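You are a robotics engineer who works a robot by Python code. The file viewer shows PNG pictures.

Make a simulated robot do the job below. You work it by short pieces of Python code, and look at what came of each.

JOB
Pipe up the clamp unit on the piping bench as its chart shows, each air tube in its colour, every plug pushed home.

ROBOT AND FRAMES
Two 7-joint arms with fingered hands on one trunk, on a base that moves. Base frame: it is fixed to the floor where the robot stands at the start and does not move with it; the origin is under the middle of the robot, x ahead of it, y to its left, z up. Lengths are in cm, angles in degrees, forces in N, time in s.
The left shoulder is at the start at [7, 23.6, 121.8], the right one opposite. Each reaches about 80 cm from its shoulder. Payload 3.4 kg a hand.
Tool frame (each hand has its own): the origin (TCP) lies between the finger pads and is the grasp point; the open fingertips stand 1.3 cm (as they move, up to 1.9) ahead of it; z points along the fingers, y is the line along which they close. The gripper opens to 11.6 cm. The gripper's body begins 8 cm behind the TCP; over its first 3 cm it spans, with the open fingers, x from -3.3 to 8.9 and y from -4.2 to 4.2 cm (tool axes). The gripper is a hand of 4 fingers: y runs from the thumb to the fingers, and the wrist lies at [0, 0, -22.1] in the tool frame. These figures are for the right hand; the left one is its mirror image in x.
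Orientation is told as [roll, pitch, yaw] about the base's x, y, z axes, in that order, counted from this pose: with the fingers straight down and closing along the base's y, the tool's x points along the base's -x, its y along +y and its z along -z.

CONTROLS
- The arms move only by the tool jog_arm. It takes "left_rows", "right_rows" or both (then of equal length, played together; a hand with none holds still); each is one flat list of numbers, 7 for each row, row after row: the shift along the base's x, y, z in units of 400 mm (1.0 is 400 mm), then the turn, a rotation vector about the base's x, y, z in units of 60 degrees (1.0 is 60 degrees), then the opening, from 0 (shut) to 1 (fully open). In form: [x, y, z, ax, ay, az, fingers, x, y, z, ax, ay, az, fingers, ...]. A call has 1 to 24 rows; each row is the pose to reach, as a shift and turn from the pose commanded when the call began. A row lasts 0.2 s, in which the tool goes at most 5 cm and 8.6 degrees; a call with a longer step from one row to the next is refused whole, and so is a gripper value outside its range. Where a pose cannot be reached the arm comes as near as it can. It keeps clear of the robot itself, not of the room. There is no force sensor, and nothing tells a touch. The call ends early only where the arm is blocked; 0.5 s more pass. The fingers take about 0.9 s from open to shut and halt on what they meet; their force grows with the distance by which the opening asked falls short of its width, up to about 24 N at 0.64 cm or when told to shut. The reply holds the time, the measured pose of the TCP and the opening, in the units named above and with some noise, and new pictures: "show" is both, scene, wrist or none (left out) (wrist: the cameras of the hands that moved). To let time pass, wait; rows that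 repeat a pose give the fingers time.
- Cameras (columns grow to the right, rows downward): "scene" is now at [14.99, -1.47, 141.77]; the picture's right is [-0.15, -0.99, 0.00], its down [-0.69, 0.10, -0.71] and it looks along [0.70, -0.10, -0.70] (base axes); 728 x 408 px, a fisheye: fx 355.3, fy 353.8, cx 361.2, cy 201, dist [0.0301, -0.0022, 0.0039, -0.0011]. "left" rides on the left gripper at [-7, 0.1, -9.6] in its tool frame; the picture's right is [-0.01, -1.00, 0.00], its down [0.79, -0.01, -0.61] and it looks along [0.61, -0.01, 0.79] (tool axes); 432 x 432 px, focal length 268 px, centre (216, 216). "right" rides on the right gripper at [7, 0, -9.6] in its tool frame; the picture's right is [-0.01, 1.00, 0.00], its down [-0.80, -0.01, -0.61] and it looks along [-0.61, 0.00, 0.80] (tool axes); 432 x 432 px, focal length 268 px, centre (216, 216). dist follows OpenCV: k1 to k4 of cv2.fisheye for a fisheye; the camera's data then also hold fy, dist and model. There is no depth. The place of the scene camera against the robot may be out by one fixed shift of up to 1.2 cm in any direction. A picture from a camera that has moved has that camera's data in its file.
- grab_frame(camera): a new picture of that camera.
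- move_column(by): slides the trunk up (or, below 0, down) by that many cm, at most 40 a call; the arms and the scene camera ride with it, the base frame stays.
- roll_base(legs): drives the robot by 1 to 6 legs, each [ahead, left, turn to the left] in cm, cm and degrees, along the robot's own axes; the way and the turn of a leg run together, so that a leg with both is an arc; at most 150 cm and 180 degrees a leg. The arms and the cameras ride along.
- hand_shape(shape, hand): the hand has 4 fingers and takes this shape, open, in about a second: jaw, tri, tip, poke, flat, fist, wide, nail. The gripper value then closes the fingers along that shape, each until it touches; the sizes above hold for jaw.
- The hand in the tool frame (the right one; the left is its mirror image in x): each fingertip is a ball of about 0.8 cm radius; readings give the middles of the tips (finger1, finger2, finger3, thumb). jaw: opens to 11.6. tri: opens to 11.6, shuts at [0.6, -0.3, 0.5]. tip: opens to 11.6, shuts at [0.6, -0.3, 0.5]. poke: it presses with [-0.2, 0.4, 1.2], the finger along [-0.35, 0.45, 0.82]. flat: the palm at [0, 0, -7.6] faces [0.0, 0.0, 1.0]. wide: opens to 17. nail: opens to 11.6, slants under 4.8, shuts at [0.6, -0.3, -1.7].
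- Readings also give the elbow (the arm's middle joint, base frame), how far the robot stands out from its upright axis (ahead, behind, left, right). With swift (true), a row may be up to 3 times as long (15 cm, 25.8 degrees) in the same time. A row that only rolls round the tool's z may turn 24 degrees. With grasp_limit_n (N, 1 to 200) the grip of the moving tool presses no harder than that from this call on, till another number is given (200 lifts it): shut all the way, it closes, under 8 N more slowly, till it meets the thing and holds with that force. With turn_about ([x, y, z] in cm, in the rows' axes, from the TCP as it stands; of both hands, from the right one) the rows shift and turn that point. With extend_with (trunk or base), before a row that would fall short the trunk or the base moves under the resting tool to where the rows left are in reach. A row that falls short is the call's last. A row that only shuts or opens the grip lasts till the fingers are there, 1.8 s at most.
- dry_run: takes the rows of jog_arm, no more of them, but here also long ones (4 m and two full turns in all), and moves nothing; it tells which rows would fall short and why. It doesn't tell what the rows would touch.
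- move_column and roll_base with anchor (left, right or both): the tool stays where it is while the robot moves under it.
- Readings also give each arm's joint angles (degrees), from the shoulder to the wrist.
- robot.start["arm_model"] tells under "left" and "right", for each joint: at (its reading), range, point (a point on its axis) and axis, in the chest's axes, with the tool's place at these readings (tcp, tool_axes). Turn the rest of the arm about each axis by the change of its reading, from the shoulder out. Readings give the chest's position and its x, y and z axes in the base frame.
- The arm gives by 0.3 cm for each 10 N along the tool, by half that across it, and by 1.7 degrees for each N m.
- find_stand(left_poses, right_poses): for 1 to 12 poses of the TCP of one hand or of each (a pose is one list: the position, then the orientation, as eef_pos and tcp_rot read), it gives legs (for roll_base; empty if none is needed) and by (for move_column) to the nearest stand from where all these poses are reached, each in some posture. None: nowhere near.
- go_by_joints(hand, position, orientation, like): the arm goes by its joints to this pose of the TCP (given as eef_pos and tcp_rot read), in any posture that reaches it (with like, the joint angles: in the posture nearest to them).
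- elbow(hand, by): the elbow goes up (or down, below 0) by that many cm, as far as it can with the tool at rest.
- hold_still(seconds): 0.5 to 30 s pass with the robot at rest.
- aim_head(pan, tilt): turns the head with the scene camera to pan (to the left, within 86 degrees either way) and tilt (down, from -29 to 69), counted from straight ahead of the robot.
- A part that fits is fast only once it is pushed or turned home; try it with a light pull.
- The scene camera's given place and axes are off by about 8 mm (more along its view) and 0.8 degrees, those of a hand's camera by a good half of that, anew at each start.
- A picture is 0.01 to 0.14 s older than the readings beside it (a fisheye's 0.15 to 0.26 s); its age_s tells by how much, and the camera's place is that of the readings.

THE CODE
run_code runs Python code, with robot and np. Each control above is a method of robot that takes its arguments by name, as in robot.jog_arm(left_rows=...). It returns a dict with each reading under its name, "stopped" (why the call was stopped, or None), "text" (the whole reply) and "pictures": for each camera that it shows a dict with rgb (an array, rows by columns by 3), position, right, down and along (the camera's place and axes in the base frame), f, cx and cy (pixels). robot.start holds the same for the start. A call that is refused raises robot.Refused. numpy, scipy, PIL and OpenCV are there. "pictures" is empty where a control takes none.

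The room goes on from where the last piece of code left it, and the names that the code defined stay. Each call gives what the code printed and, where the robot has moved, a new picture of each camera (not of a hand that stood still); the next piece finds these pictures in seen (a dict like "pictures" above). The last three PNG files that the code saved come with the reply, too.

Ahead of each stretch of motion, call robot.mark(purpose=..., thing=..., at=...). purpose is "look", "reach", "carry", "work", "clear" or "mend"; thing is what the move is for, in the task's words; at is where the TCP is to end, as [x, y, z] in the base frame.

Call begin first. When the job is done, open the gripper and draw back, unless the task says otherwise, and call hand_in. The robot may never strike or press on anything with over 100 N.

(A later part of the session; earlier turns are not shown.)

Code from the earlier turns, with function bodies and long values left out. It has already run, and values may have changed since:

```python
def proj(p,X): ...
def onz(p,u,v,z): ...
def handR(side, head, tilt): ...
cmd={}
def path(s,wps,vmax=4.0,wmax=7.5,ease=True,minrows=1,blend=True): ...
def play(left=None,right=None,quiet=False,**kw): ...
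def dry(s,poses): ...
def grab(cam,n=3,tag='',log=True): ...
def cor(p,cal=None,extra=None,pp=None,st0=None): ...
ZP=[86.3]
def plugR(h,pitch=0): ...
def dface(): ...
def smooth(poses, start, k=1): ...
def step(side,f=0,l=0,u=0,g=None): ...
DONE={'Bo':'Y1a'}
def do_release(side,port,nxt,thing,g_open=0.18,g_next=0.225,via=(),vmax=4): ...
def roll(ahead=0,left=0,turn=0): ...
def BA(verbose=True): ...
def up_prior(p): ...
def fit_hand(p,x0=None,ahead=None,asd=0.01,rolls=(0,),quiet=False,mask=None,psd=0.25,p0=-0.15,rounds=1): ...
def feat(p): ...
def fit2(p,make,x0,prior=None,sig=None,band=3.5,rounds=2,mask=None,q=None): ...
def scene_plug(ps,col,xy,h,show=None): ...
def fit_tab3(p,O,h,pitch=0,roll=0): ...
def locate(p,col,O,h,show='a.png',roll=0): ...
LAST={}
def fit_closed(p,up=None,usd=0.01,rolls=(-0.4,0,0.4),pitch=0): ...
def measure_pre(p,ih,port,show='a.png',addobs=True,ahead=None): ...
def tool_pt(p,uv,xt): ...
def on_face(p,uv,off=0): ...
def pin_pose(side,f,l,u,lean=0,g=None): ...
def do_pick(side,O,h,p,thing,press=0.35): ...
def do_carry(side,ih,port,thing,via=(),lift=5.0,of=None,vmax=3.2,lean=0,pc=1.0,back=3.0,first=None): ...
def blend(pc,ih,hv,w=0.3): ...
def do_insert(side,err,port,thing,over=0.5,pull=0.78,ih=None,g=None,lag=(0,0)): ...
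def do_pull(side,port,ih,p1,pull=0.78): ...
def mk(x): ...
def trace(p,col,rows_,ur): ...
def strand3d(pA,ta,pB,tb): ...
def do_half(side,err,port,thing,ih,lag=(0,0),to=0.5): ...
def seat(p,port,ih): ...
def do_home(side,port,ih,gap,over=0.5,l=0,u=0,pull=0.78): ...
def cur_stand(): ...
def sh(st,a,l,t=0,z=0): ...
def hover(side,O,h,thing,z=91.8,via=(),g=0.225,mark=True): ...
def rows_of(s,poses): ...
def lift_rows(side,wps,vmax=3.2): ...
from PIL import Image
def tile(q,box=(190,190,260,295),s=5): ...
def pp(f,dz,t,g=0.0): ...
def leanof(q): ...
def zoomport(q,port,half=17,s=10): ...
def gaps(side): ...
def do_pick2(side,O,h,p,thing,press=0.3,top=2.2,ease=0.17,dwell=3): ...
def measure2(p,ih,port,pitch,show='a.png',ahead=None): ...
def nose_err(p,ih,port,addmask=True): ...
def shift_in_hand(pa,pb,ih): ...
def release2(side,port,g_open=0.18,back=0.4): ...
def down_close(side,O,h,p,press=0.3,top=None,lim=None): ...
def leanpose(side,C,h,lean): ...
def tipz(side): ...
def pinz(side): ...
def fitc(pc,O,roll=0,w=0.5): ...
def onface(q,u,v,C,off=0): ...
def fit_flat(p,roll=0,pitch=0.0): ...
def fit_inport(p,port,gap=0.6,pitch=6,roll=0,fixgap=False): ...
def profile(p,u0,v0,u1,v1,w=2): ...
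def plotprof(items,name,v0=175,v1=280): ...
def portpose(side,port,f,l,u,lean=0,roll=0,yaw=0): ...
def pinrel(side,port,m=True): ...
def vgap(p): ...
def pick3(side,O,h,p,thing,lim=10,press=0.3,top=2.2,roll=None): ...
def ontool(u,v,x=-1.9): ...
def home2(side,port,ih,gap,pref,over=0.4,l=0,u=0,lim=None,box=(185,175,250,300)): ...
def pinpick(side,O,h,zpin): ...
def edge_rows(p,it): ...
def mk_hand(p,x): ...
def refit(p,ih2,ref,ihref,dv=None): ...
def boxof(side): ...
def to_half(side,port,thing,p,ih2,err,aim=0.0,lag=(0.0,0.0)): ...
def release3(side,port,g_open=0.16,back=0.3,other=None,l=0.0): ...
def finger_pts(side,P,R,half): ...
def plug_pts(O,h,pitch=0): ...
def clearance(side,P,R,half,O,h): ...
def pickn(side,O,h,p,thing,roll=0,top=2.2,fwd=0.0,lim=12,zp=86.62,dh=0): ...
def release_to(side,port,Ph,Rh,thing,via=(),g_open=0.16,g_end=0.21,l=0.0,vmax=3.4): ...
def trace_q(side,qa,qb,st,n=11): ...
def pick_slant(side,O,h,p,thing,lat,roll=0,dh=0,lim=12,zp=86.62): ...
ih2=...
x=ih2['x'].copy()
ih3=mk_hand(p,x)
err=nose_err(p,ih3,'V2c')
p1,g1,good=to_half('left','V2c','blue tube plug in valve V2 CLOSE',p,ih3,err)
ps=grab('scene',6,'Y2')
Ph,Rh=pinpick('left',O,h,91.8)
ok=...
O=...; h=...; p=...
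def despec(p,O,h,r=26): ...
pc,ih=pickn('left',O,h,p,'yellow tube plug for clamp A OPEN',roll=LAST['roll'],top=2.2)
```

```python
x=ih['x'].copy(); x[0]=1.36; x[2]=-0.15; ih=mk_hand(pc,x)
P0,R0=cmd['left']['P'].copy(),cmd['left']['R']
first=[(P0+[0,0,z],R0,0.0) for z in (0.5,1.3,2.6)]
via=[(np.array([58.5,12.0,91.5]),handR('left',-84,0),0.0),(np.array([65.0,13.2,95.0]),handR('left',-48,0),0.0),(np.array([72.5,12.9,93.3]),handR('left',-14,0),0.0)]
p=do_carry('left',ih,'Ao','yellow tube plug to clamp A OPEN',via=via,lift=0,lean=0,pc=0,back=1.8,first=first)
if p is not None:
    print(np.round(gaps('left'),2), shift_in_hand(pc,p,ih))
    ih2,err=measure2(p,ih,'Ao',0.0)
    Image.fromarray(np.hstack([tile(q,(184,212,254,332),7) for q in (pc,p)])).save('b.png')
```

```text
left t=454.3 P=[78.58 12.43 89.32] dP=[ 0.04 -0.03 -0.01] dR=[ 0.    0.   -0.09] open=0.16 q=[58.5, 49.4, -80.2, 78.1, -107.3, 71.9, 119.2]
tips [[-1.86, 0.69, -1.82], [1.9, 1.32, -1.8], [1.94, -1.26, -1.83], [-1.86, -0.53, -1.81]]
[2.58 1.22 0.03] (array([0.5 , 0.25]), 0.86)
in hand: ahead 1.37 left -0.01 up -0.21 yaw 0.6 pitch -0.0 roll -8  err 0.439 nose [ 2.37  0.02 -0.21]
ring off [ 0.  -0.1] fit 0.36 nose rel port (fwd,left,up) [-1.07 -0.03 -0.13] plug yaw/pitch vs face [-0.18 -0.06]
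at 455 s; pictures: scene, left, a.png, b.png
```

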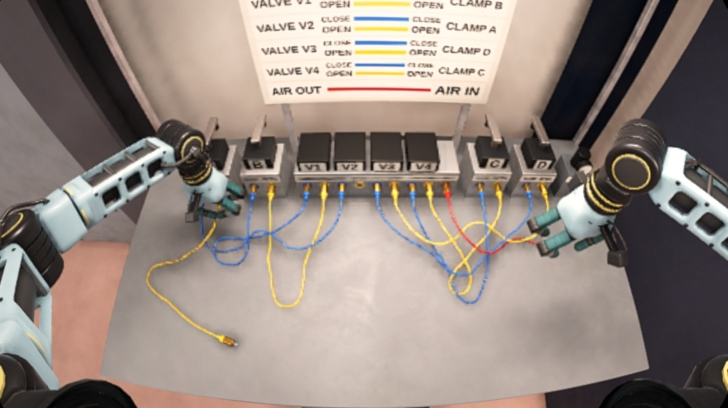

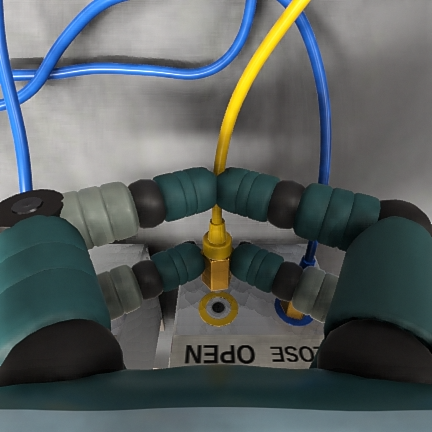

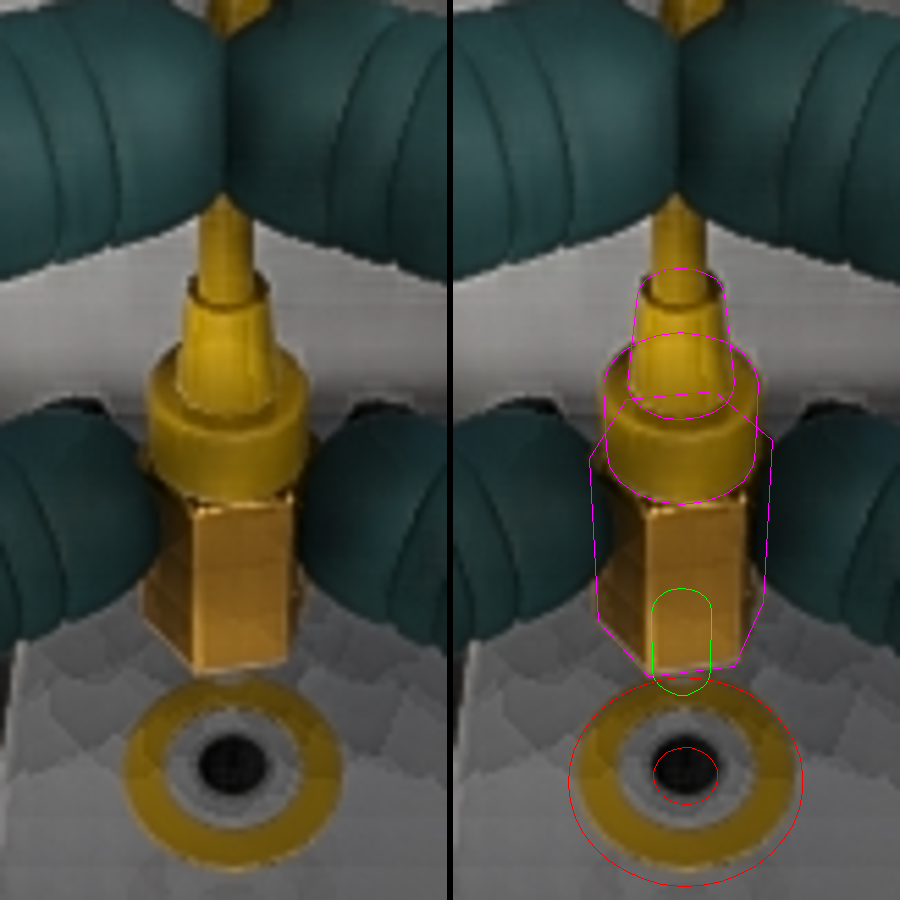

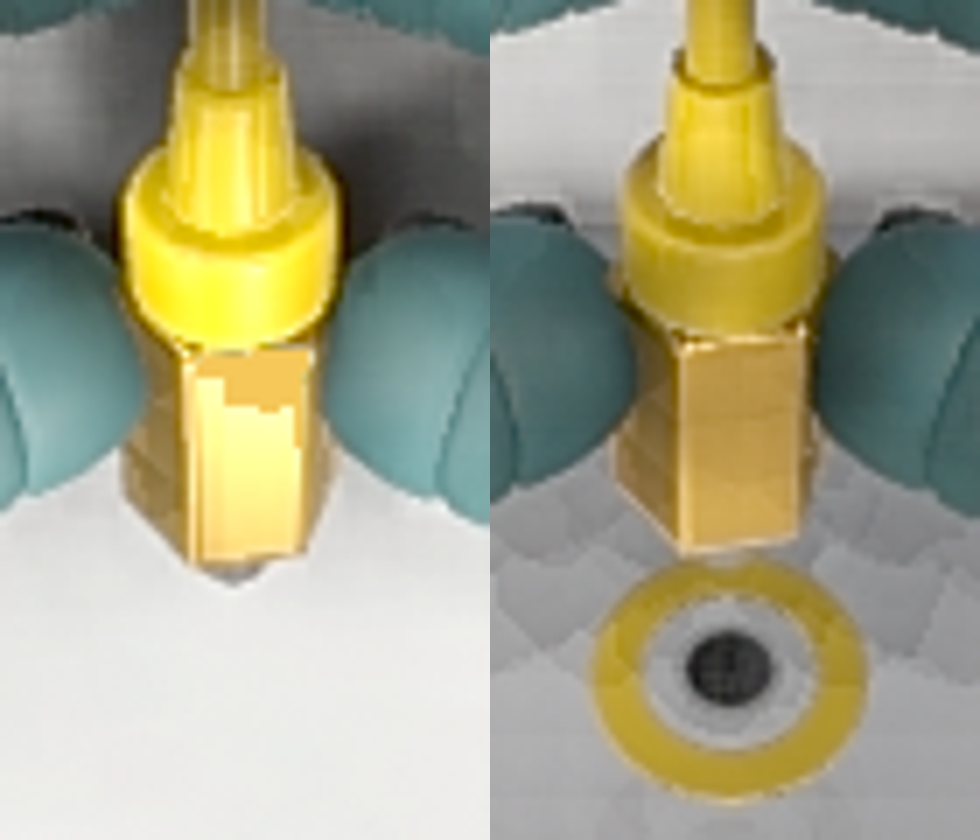

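```python
ih3=ih2; err=nose_err(p,ih3,'Ao'); print(err)
p1,g1,good=to_half('left','Ao','yellow tube plug in clamp A OPEN',p,ih3,err,aim=-0.03); print(good)
if good: ok=home2('left','Ao',ih3,g1,p1,over=0.45,box=boxof('left')); print(ok)
```

```text
[-1.07 -0.03 -0.13]
left t=456.0 P=[79.36 12.37 89.56] dP=[ 0.04 -0.06  0.13] dR=[ 0.01  0.1  -0.09] open=0.16 q=[59.1, 47.9, -79.9, 75.5, -106.9, 72.3, 117.8]
mouth [-0.27  0.04  0.07] slip (array([ 0.  , -0.25]), 0.99)
left t=457.8 P=[80.01 12.25 89.51] dP=[-0.25 -0.06  0.15] dR=[-0.01 -0.1  -0.09] open=0.16 q=[59.5, 46.1, -79.8, 72.4, -106.8, 72.2, 116.6]
half: nose [ 0.38 -0.03 -0.01] slip px (array([-0.5 , -0.75]), 0.98) gap 0.63 [2.58 1.22 0.03]
True
left t=458.7 P=[81.   12.25 89.33] dP=[-0.34  0.03 -0.03] dR=[ 0.07 -0.31  0.11] open=0.14 q=[60.0, 44.1, -79.6, 69.0, -106.5, 72.3, 115.1]
pushed: gap -0.09 pin [-1.2   0.02  0.16] slip (array([ 0.25, -1.5 ]), 0.98) [2.58 1.22 0.03]
left t=459.5 P=[80.85 12.35 89.36] dP=[0.27 0.07 0.  ] dR=[ 0.06 -0.41  0.01] open=0.14 q=[59.8, 45.1, -79.6, 70.7, -106.8, 72.1, 115.9]
pulled: gap -0.08 pin [-1.36  0.1   0.19] slip (array([0.  , 1.75]), 0.99) [2.58 1.22 0.03]
True
at 459 s; pictures: scene, left, b.png, a.png
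```

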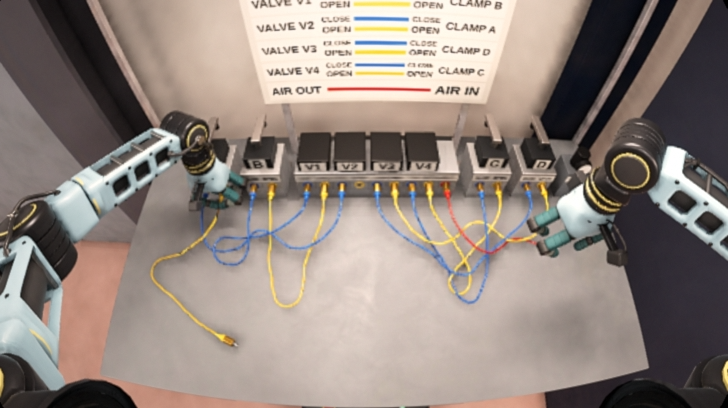

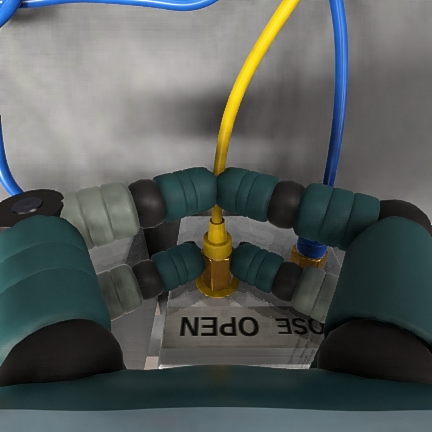

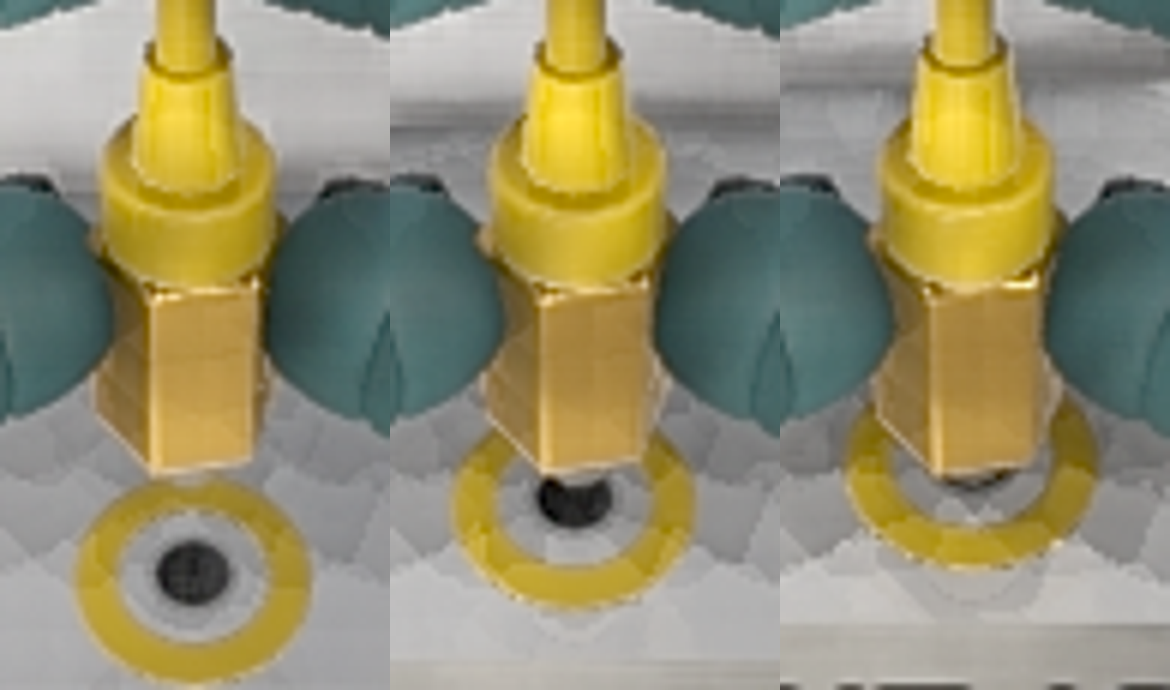

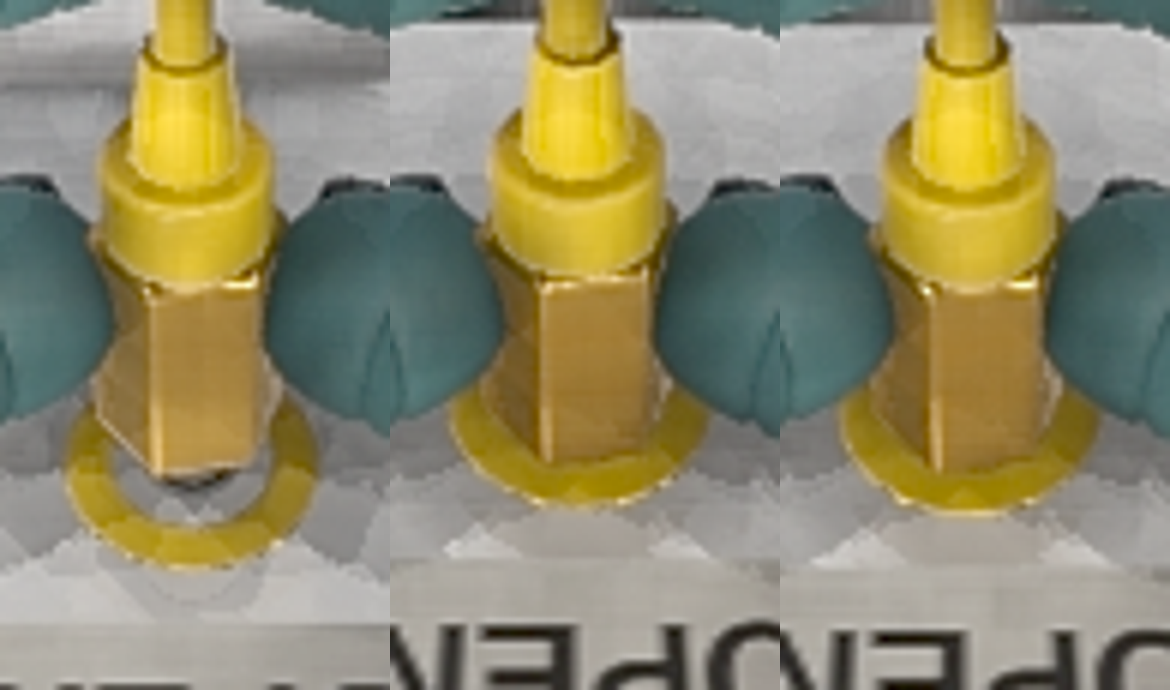

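```python
DONE['Ao']=True
ps=grab('scene',6,'Yb'); xy=onz(cor(ps),234,343.5,ZP[0]); print(xy); O,h=scene_plug(ps,'yellow',xy[:2],-120,show='b.png')
if np.linalg.norm(O[:2]-xy[:2])>0.8 or abs(h+120)>12: O=xy.copy(); h=-120.0
O=O+plugR(h)[:,0]*0.25
Ph,Rh=pinpick('left',O,h,91.6); print(Ph)
ok=release_to('left','Ao',Ph,Rh,'yellow tube plug for valve V2 OPEN',via=[(np.array([72.0,11.5,96.0]),handR('left',-35,0),0.21),(Ph+[3.0,0,2.6],handR('left',h+12,0),0.21)],g_open=0.155,g_end=0.21,l=-0.25,vmax=3.8)
if ok:
    p=grab('left',4,'Yb hover'); O,h=locate(despec(p,O,h,r=30),'yellow',O,h)
```

```text
[51.04  8.41 86.62]
scene plug [51.32  8.97 86.62] -116.8 0.33
[52.71 11.71 89.88]
left t=464.4 P=[52.74 11.56 89.86] dP=[ 0.03 -0.15 -0.02] dR=[ 0.13 -0.18  0.18] open=2.43 q=[47.4, 82.3, -95.1, 136.3, -131.7, 63.9, 43.0]
plug [51.16  8.67 86.63] heading -117.0 pitch 0.3 roll 4 err 0.376 rel [ 1.47 -0.17 -4.89] [np.float64(0.3), np.float64(0.2)]
at 464 s; pictures: scene, left, b.png, a.png
```

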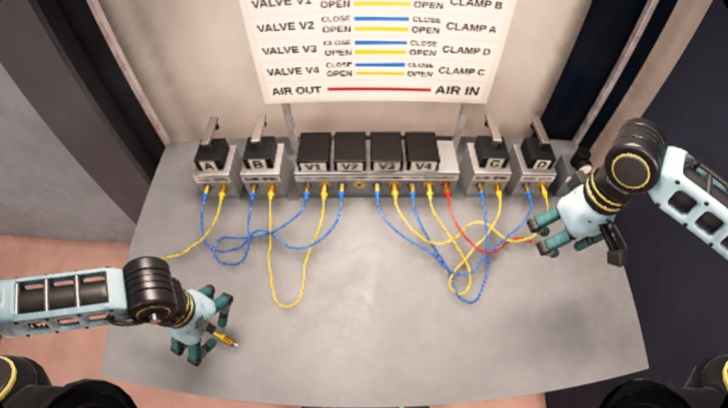

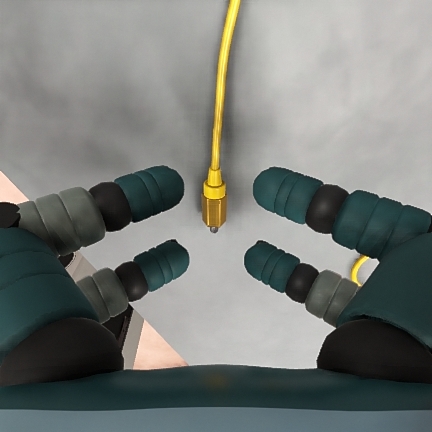

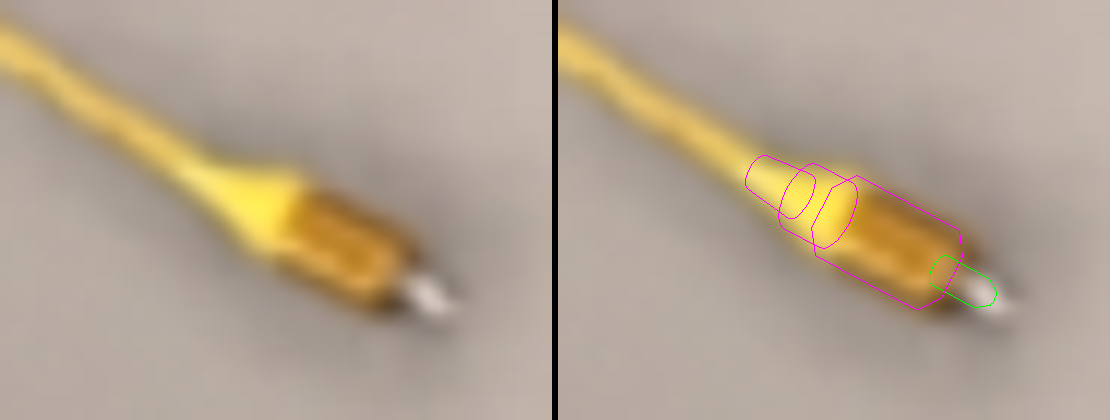

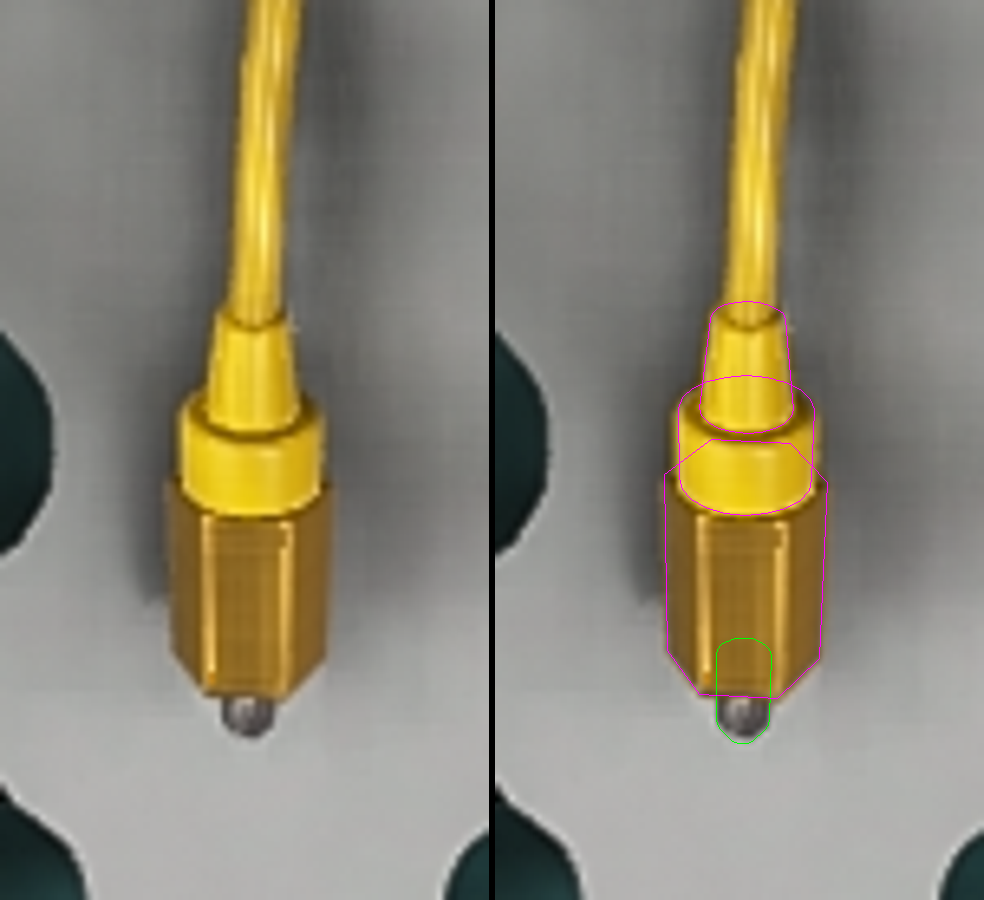

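```python
pc,ih=pickn('left',O-plugR(h)[:,0]*0.04,h,p,'yellow tube plug for valve V2 OPEN',roll=LAST['roll'],top=2.2)
```

```text
left t=466.8 P=[52.61 11.84 85.16] dP=[0.04 0.07 0.22] dR=[-0.14 -0.08  0.09] open=0.33 q=[46.6, 77.0, -101.3, 127.9, -136.4, 57.3, 44.2]
5N: pin z 86.89 [ 3.01  1.5  -0.01]
left t=467.6 P=[52.57 11.81 85.11] dP=[-0.    0.04  0.27] dR=[-0.1  -0.22  0.09] open=0.11 q=[46.5, 76.9, -101.3, 127.9, -136.7, 57.3, 44.4]
pin z 86.84 [[-1.86, 0.69, -1.68], [1.97, 1.29, -1.79], [1.85, -1.32, -1.78], [-1.93, -0.57, -1.7]] [ 2.61  1.26 -0.02]
flat: ahead 1.69 left -0.03 up -0.28 yaw 2.1 pitch -0.2 roll 3 err 0.390
hover-based [ 1.65  0.2  -0.28]
in hand: ahead 1.67 left -0.03 up -0.26 yaw 2.0 pitch -0.2 roll 4  err 0.388 nose [ 2.66  0.06 -0.26]
at 468 s; pictures: scene, left, a.png
```

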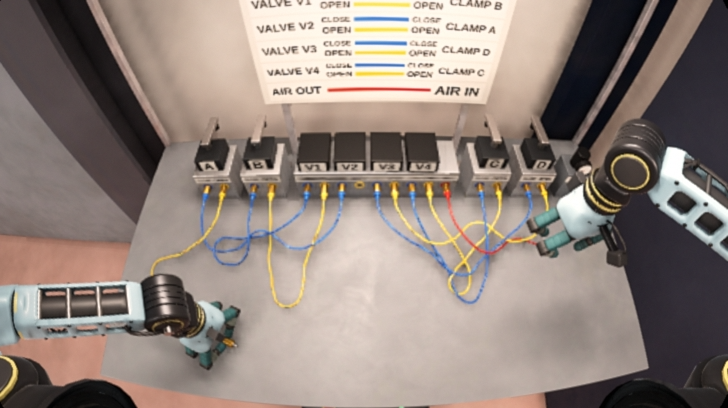

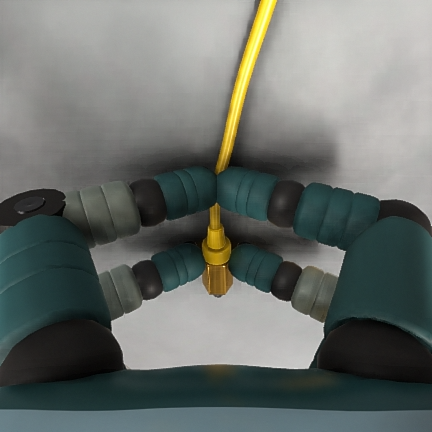

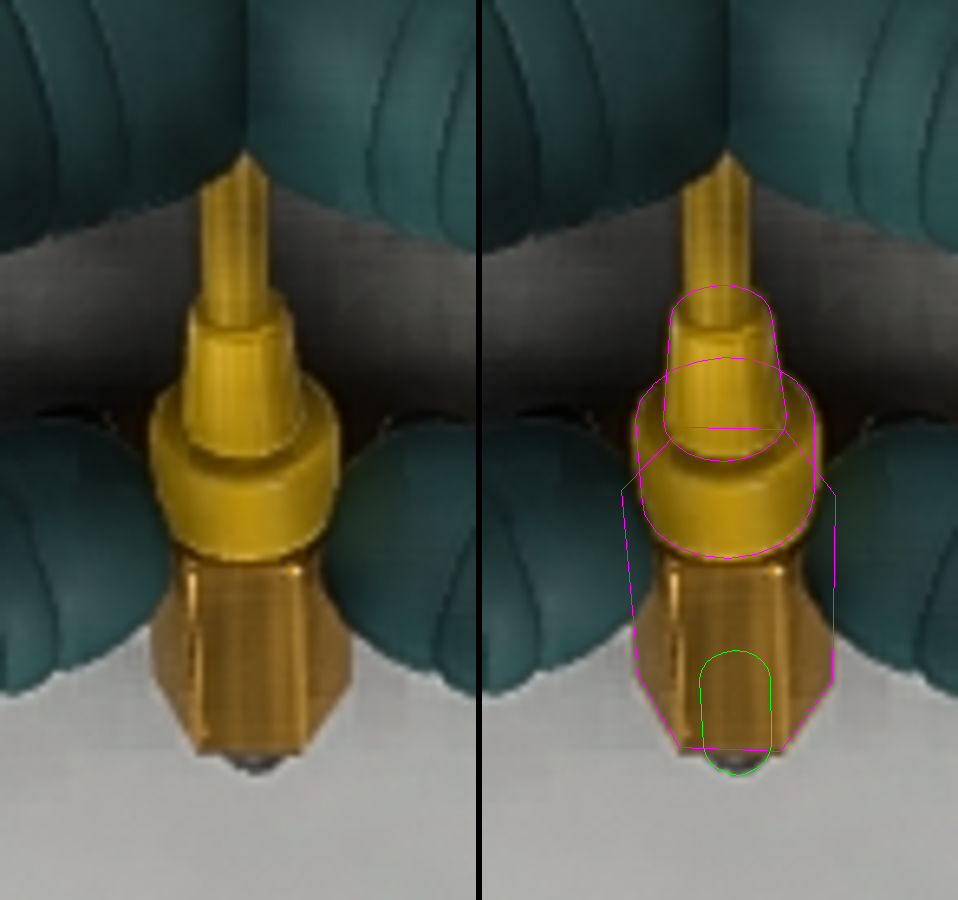

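```python
x=ih['x'].copy(); x[0]=1.61; x[2]=-0.2; ih=mk_hand(pc,x)
P0,R0=cmd['left']['P'].copy(),cmd['left']['R']
first=[(P0+[0,0,z],R0,0.0) for z in (0.5,1.3,2.6)]
via=[(np.array([52.8,7.5,91.0]),handR('left',-104,0),0.0),(np.array([57.5,-5.0,94.5]),handR('left',-70,0),0.0),(np.array([66.5,-13.8,94.0]),handR('left',-30,0),0.0),(np.array([71.0,-16.0,91.8]),handR('left',-13,0),0.0)]
p=do_carry('left',ih,'V2o','yellow tube plug to valve V2 OPEN',via=via,lift=0,lean=0,pc=0,back=2.0,first=first)
if p is not None:
    print(np.round(gaps('left'),2), shift_in_hand(pc,p,ih))
    ih2,err=measure2(p,ih,'V2o',0.0)
    Image.fromarray(np.hstack([tile(q,(184,212,254,332),7) for q in (pc,p)])).save('b.png')
```

```text
left t=474.0 P=[ 75.82 -16.77  89.36] dP=[ 0.05 -0.05 -0.03] dR=[ 0.1  -0.01  0.06] open=0.09 q=[55.6, 5.7, -73.9, 60.5, -125.6, 82.8, 140.5]
tips [[-1.86, 0.69, -1.68], [1.97, 1.29, -1.79], [1.85, -1.32, -1.78], [-1.93, -0.57, -1.7]]
[ 2.61  1.26 -0.02] (array([0.5 , 2.75]), 0.84)
in hand: ahead 1.62 left -0.03 up -0.27 yaw 1.7 pitch -0.0 roll 3  err 0.479 nose [ 2.62  0.05 -0.27]
ring off [-0.06 -0.01] fit 0.42 nose rel port (fwd,left,up) [-1.16 -0.03 -0.1 ] plug yaw/pitch vs face [-0.32  0.02]
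at 474 s; pictures: scene, left, a.png, b.png
```

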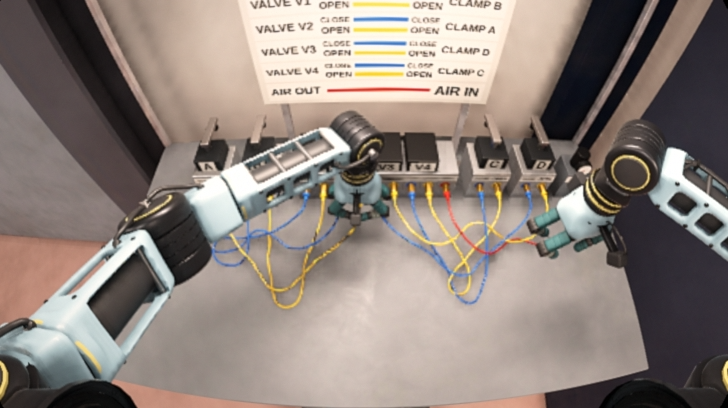

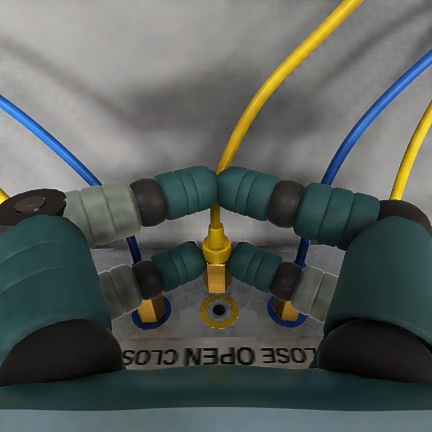

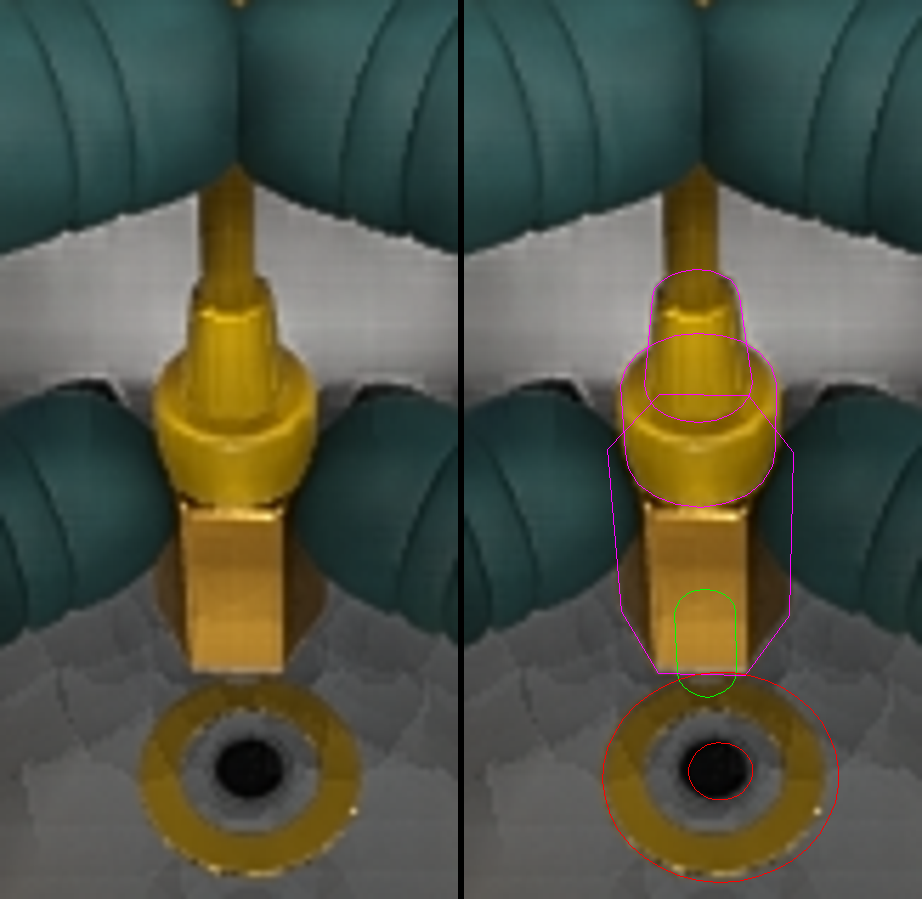

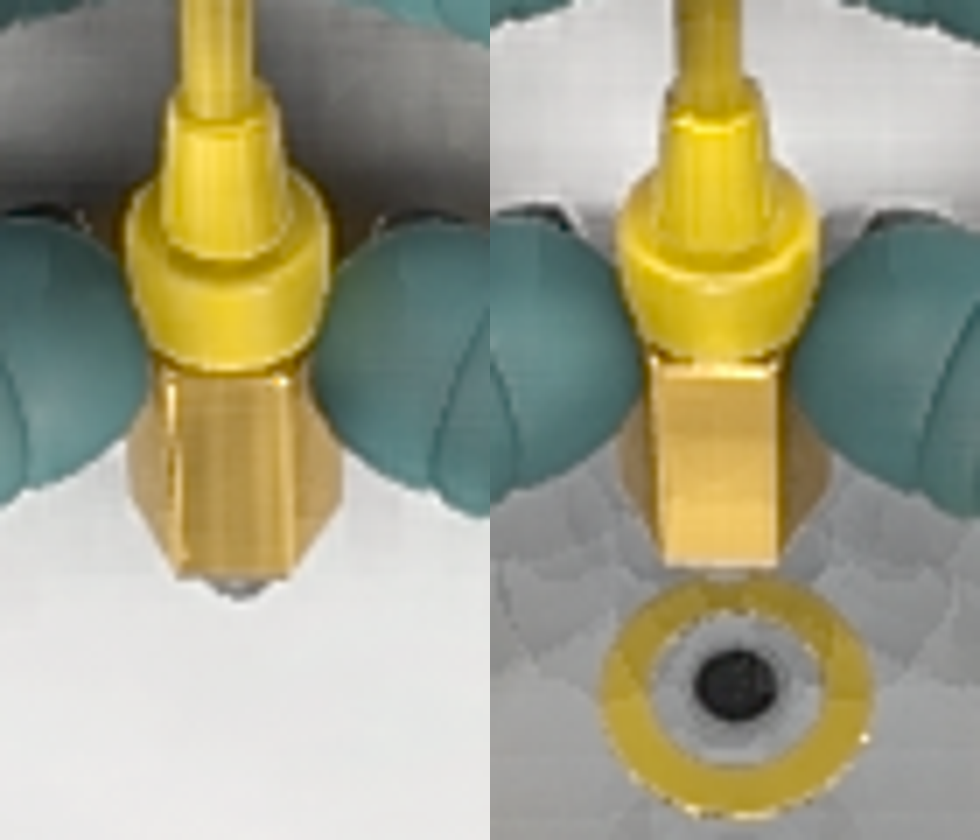

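```python
ih3=ih2; err=nose_err(p,ih3,'V2o'); print(err)
p1,g1,good=to_half('left','V2o','yellow tube plug in valve V2 OPEN',p,ih3,err); print(good)
if good: ok=home2('left','V2o',ih3,g1,p1,over=0.45,box=boxof('left')); print(ok)
```

```text
[-1.16 -0.03 -0.1 ]
left t=475.0 P=[ 76.52 -16.8   89.6 ] dP=[-0.12 -0.04  0.11] dR=[0.01 0.1  0.06] open=0.09 q=[56.4, 4.7, -73.6, 57.8, -125.1, 82.5, 138.8]
mouth [-0.5   0.01  0.12] slip (array([ 0.  , -0.25]), 0.99)
left t=476.0 P=[ 77.43 -16.89  89.45] dP=[-0.38 -0.02  0.04] dR=[ 0.09 -0.11  0.06] open=0.09 q=[57.4, 2.5, -73.4, 52.9, -124.8, 81.3, 136.5]
half: nose [ 0.48 -0.04  0.01] slip px (array([-0.75, -1.25]), 0.98) gap 0.55 [ 2.61  1.26 -0.02]
True
left t=477.1 P=[ 78.23 -17.07  89.54] dP=[-0.58 -0.12  0.13] dR=[-0.04 -0.3   0.06] open=0.09 q=[58.5, 0.4, -73.1, 48.0, -124.3, 80.2, 134.0]
pushed: gap -0.09 pin [-1.44 -0.11  0.37] slip (array([ 0.5, -5. ]), 0.98) [ 2.48  1.26 -0.08]
left t=478.0 P=[ 78.09 -17.    89.48] dP=[ 0.26 -0.13  0.07] dR=[-0.04 -0.3   0.16] open=0.09 q=[57.9, 2.2, -73.3, 52.0, -124.6, 81.1, 136.0]
pulled: gap 0.00 pin [-1.59 -0.05  0.31] slip (array([0.  , 2.25]), 0.99) [ 2.43  1.26 -0.06]
True
at 478 s; pictures: scene, left, b.png, a.png
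```

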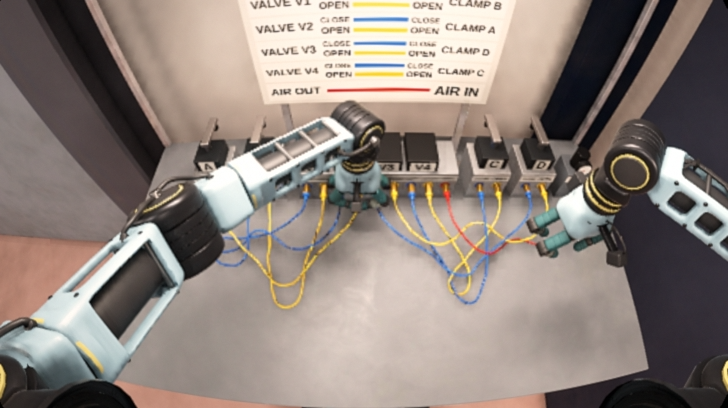

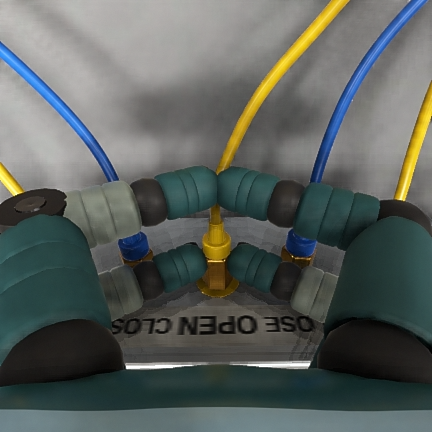

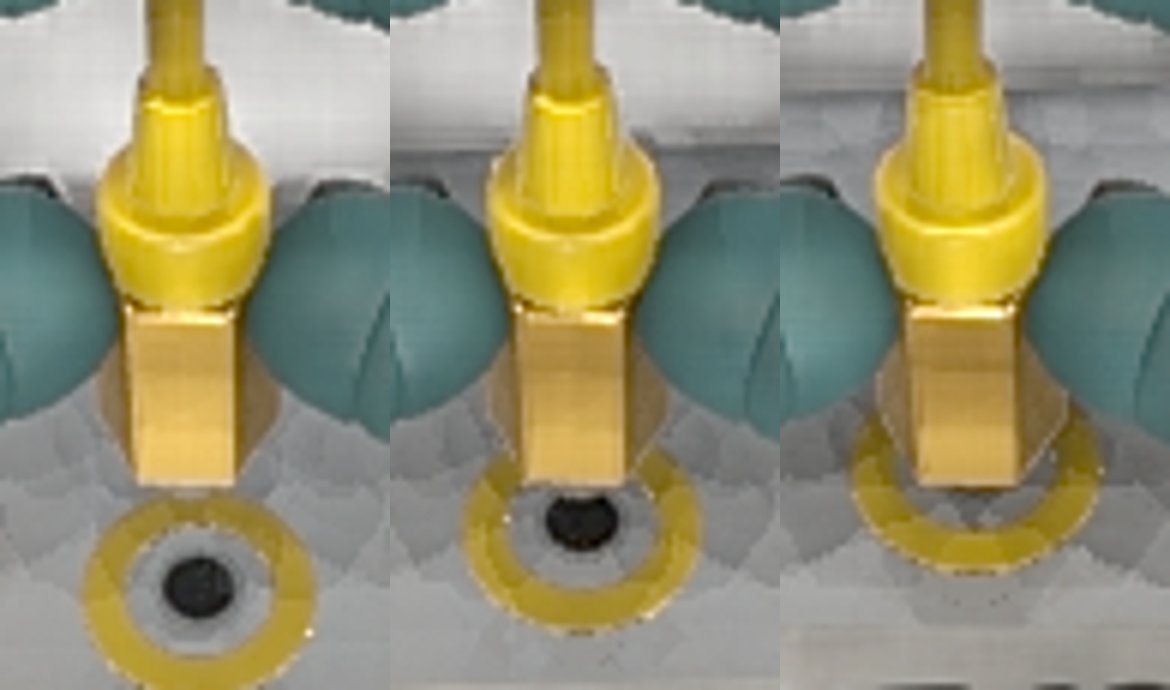

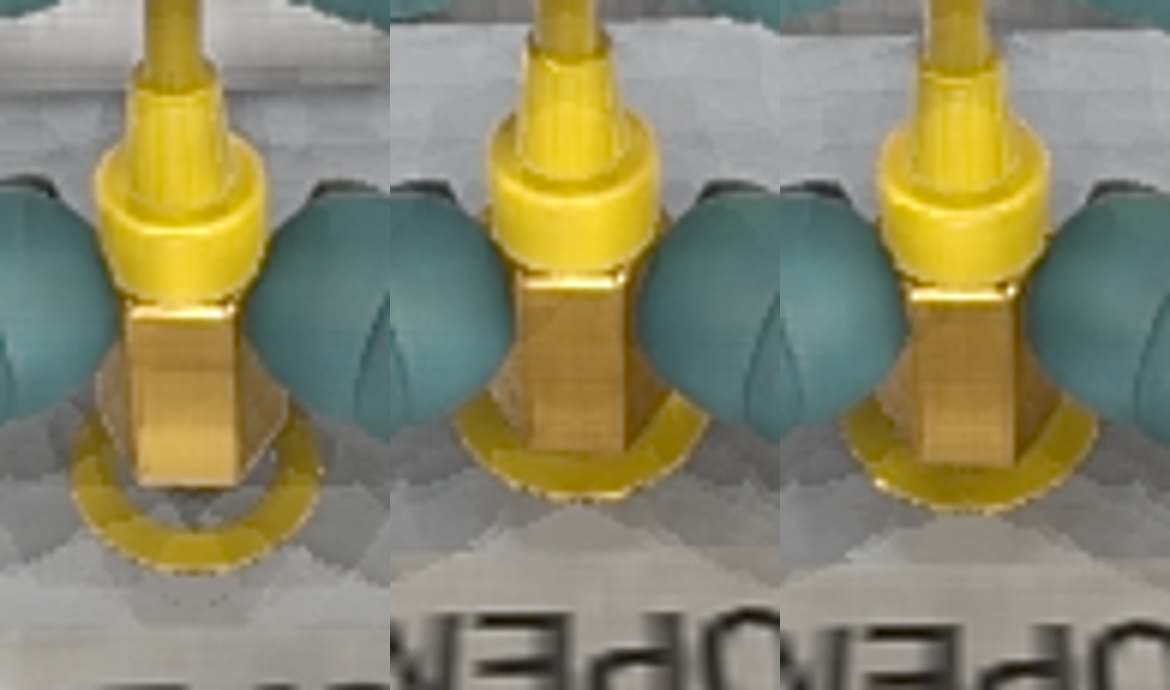

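```python
DONE['V2o']=True
side='left'; g=0.135
rows=[step(side,0.25,0,0,g),step(side,0.2,0,0.8,g),step(side,-0.4,0,2.2,g),step(side,-1.4,0.2,4.2,0.2)]
sv=dict(cmd[side]); cmd[side]=dict(P=rows[-1][0],R=rows[-1][1],g=0.2)
Pm=np.array([72.5,-7.0,101.0]); Rm=handR('left',-8,0)
rest=smooth(path(side,[(np.array([75.0,-14.0,97.5]),None,0.55),(Pm,Rm,1.0)],vmax=3.2),rows[-1][0]); cmd[side]=sv
d=dry(side,rows+rest); print(d)
if d.startswith('every row'):
    robot.mark(purpose="clear", thing="plug in valve V2 OPEN", at=[58.0,22.0,106.0]); play(left=rows+rest)
    pl=grab('left',5,'final mid'); Image.fromarray(pl['rgb'][::-1,::-1].copy()).resize((1296,1296),Image.LANCZOS).save('a.png')
```

```text
every row is in reach
left fingertips at the last pose, as now bent (base frame): [[70.5, -7.4, 102.7], [74.2, -8.4, 102.9], [74.6, -6.1, 102.9], [70.7, -6.1, 102.7]]
left t=480.5 P=[ 72.58  -6.93 100.91] dP=[ 0.08  0.07 -0.09] dR=[-0.3   0.04  0.2 ] open=11.55 q=[57.7, 31.2, -65.8, 98.2, -116.4, 98.8, 146.4]
at 480 s; pictures: scene, left, a.png
```

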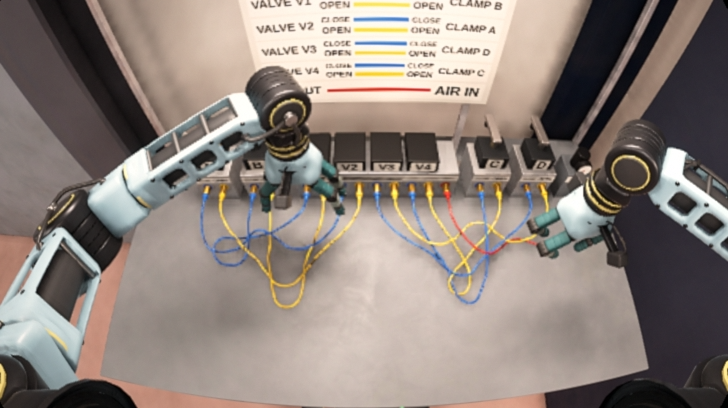

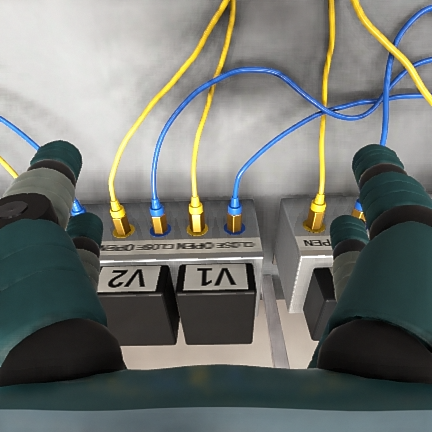

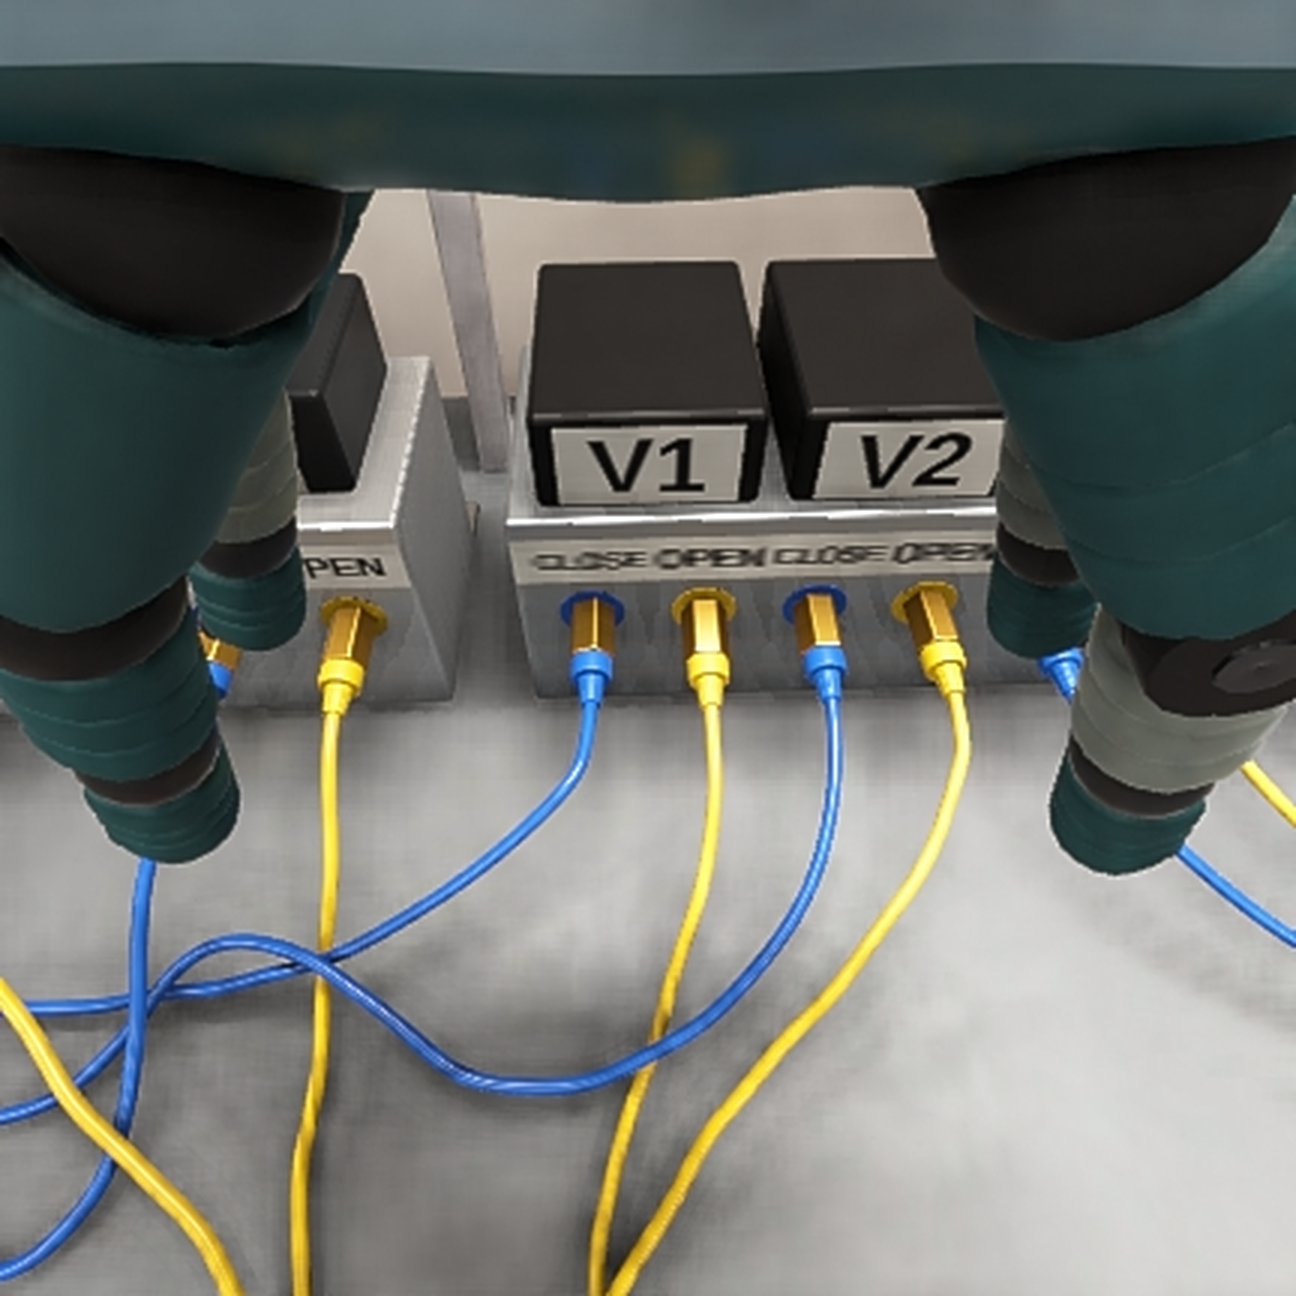

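```python
PL=np.array([60.0,14.0,106.0]); PR=np.array([56.0,-48.0,106.0])
L=smooth(path('left',[(PL,handR('left',-8,0),1.0)],vmax=3.6),cmd['left']['P']); n=len(L)
P0,R0,g0=cmd['right']['P'],cmd['right']['R'],cmd['right']['g']
Rr=[(P0+(PR-P0)*k,R0,g0+(1-g0)*k) for k in np.linspace(0,1,n+1)[1:]]
print(dry('left',L)[:30],dry('right',Rr)[:30])
robot.mark(purpose="clear", thing="clamp unit", at=[float(x) for x in PL]); play(left=L,right=Rr)
pl=grab('left',6,'final left'); pr=grab('right',6,'final right'); ps=grab('scene',10,'final')
Image.fromarray(pl['rgb'][::-1,::-1].copy()).resize((1296,1296),Image.LANCZOS).save('a.png')
Image.fromarray(pr['rgb'][::-1,::-1].copy()).resize((1296,1296),Image.LANCZOS).save('b.png')
Image.fromarray(ps['rgb']).crop((170,0,620,330)).resize((1575,1155),Image.LANCZOS).save('c.png')
```

```text
every row is in reach
left fin every row is in reach
right fi
left t=483.3 P=[ 60.06  14.14 106.01] dP=[0.06 0.14 0.01] dR=[-0.28  0.14  0.2 ] open=11.6 q=[43.4, 91.0, -52.1, 137.8, -95.8, 83.6, 134.8]
right t=483.3 P=[ 56.   -47.9  105.89] dP=[ 0.    0.1  -0.11] dR=[ 0.21 -0.08 -0.2 ] open=11.63 q=[50.8, 89.1, -58.8, 134.0, 84.1, -84.4, -55.1]
at 483 s; pictures: scene, right, left, a.png, b.png, c.png
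```

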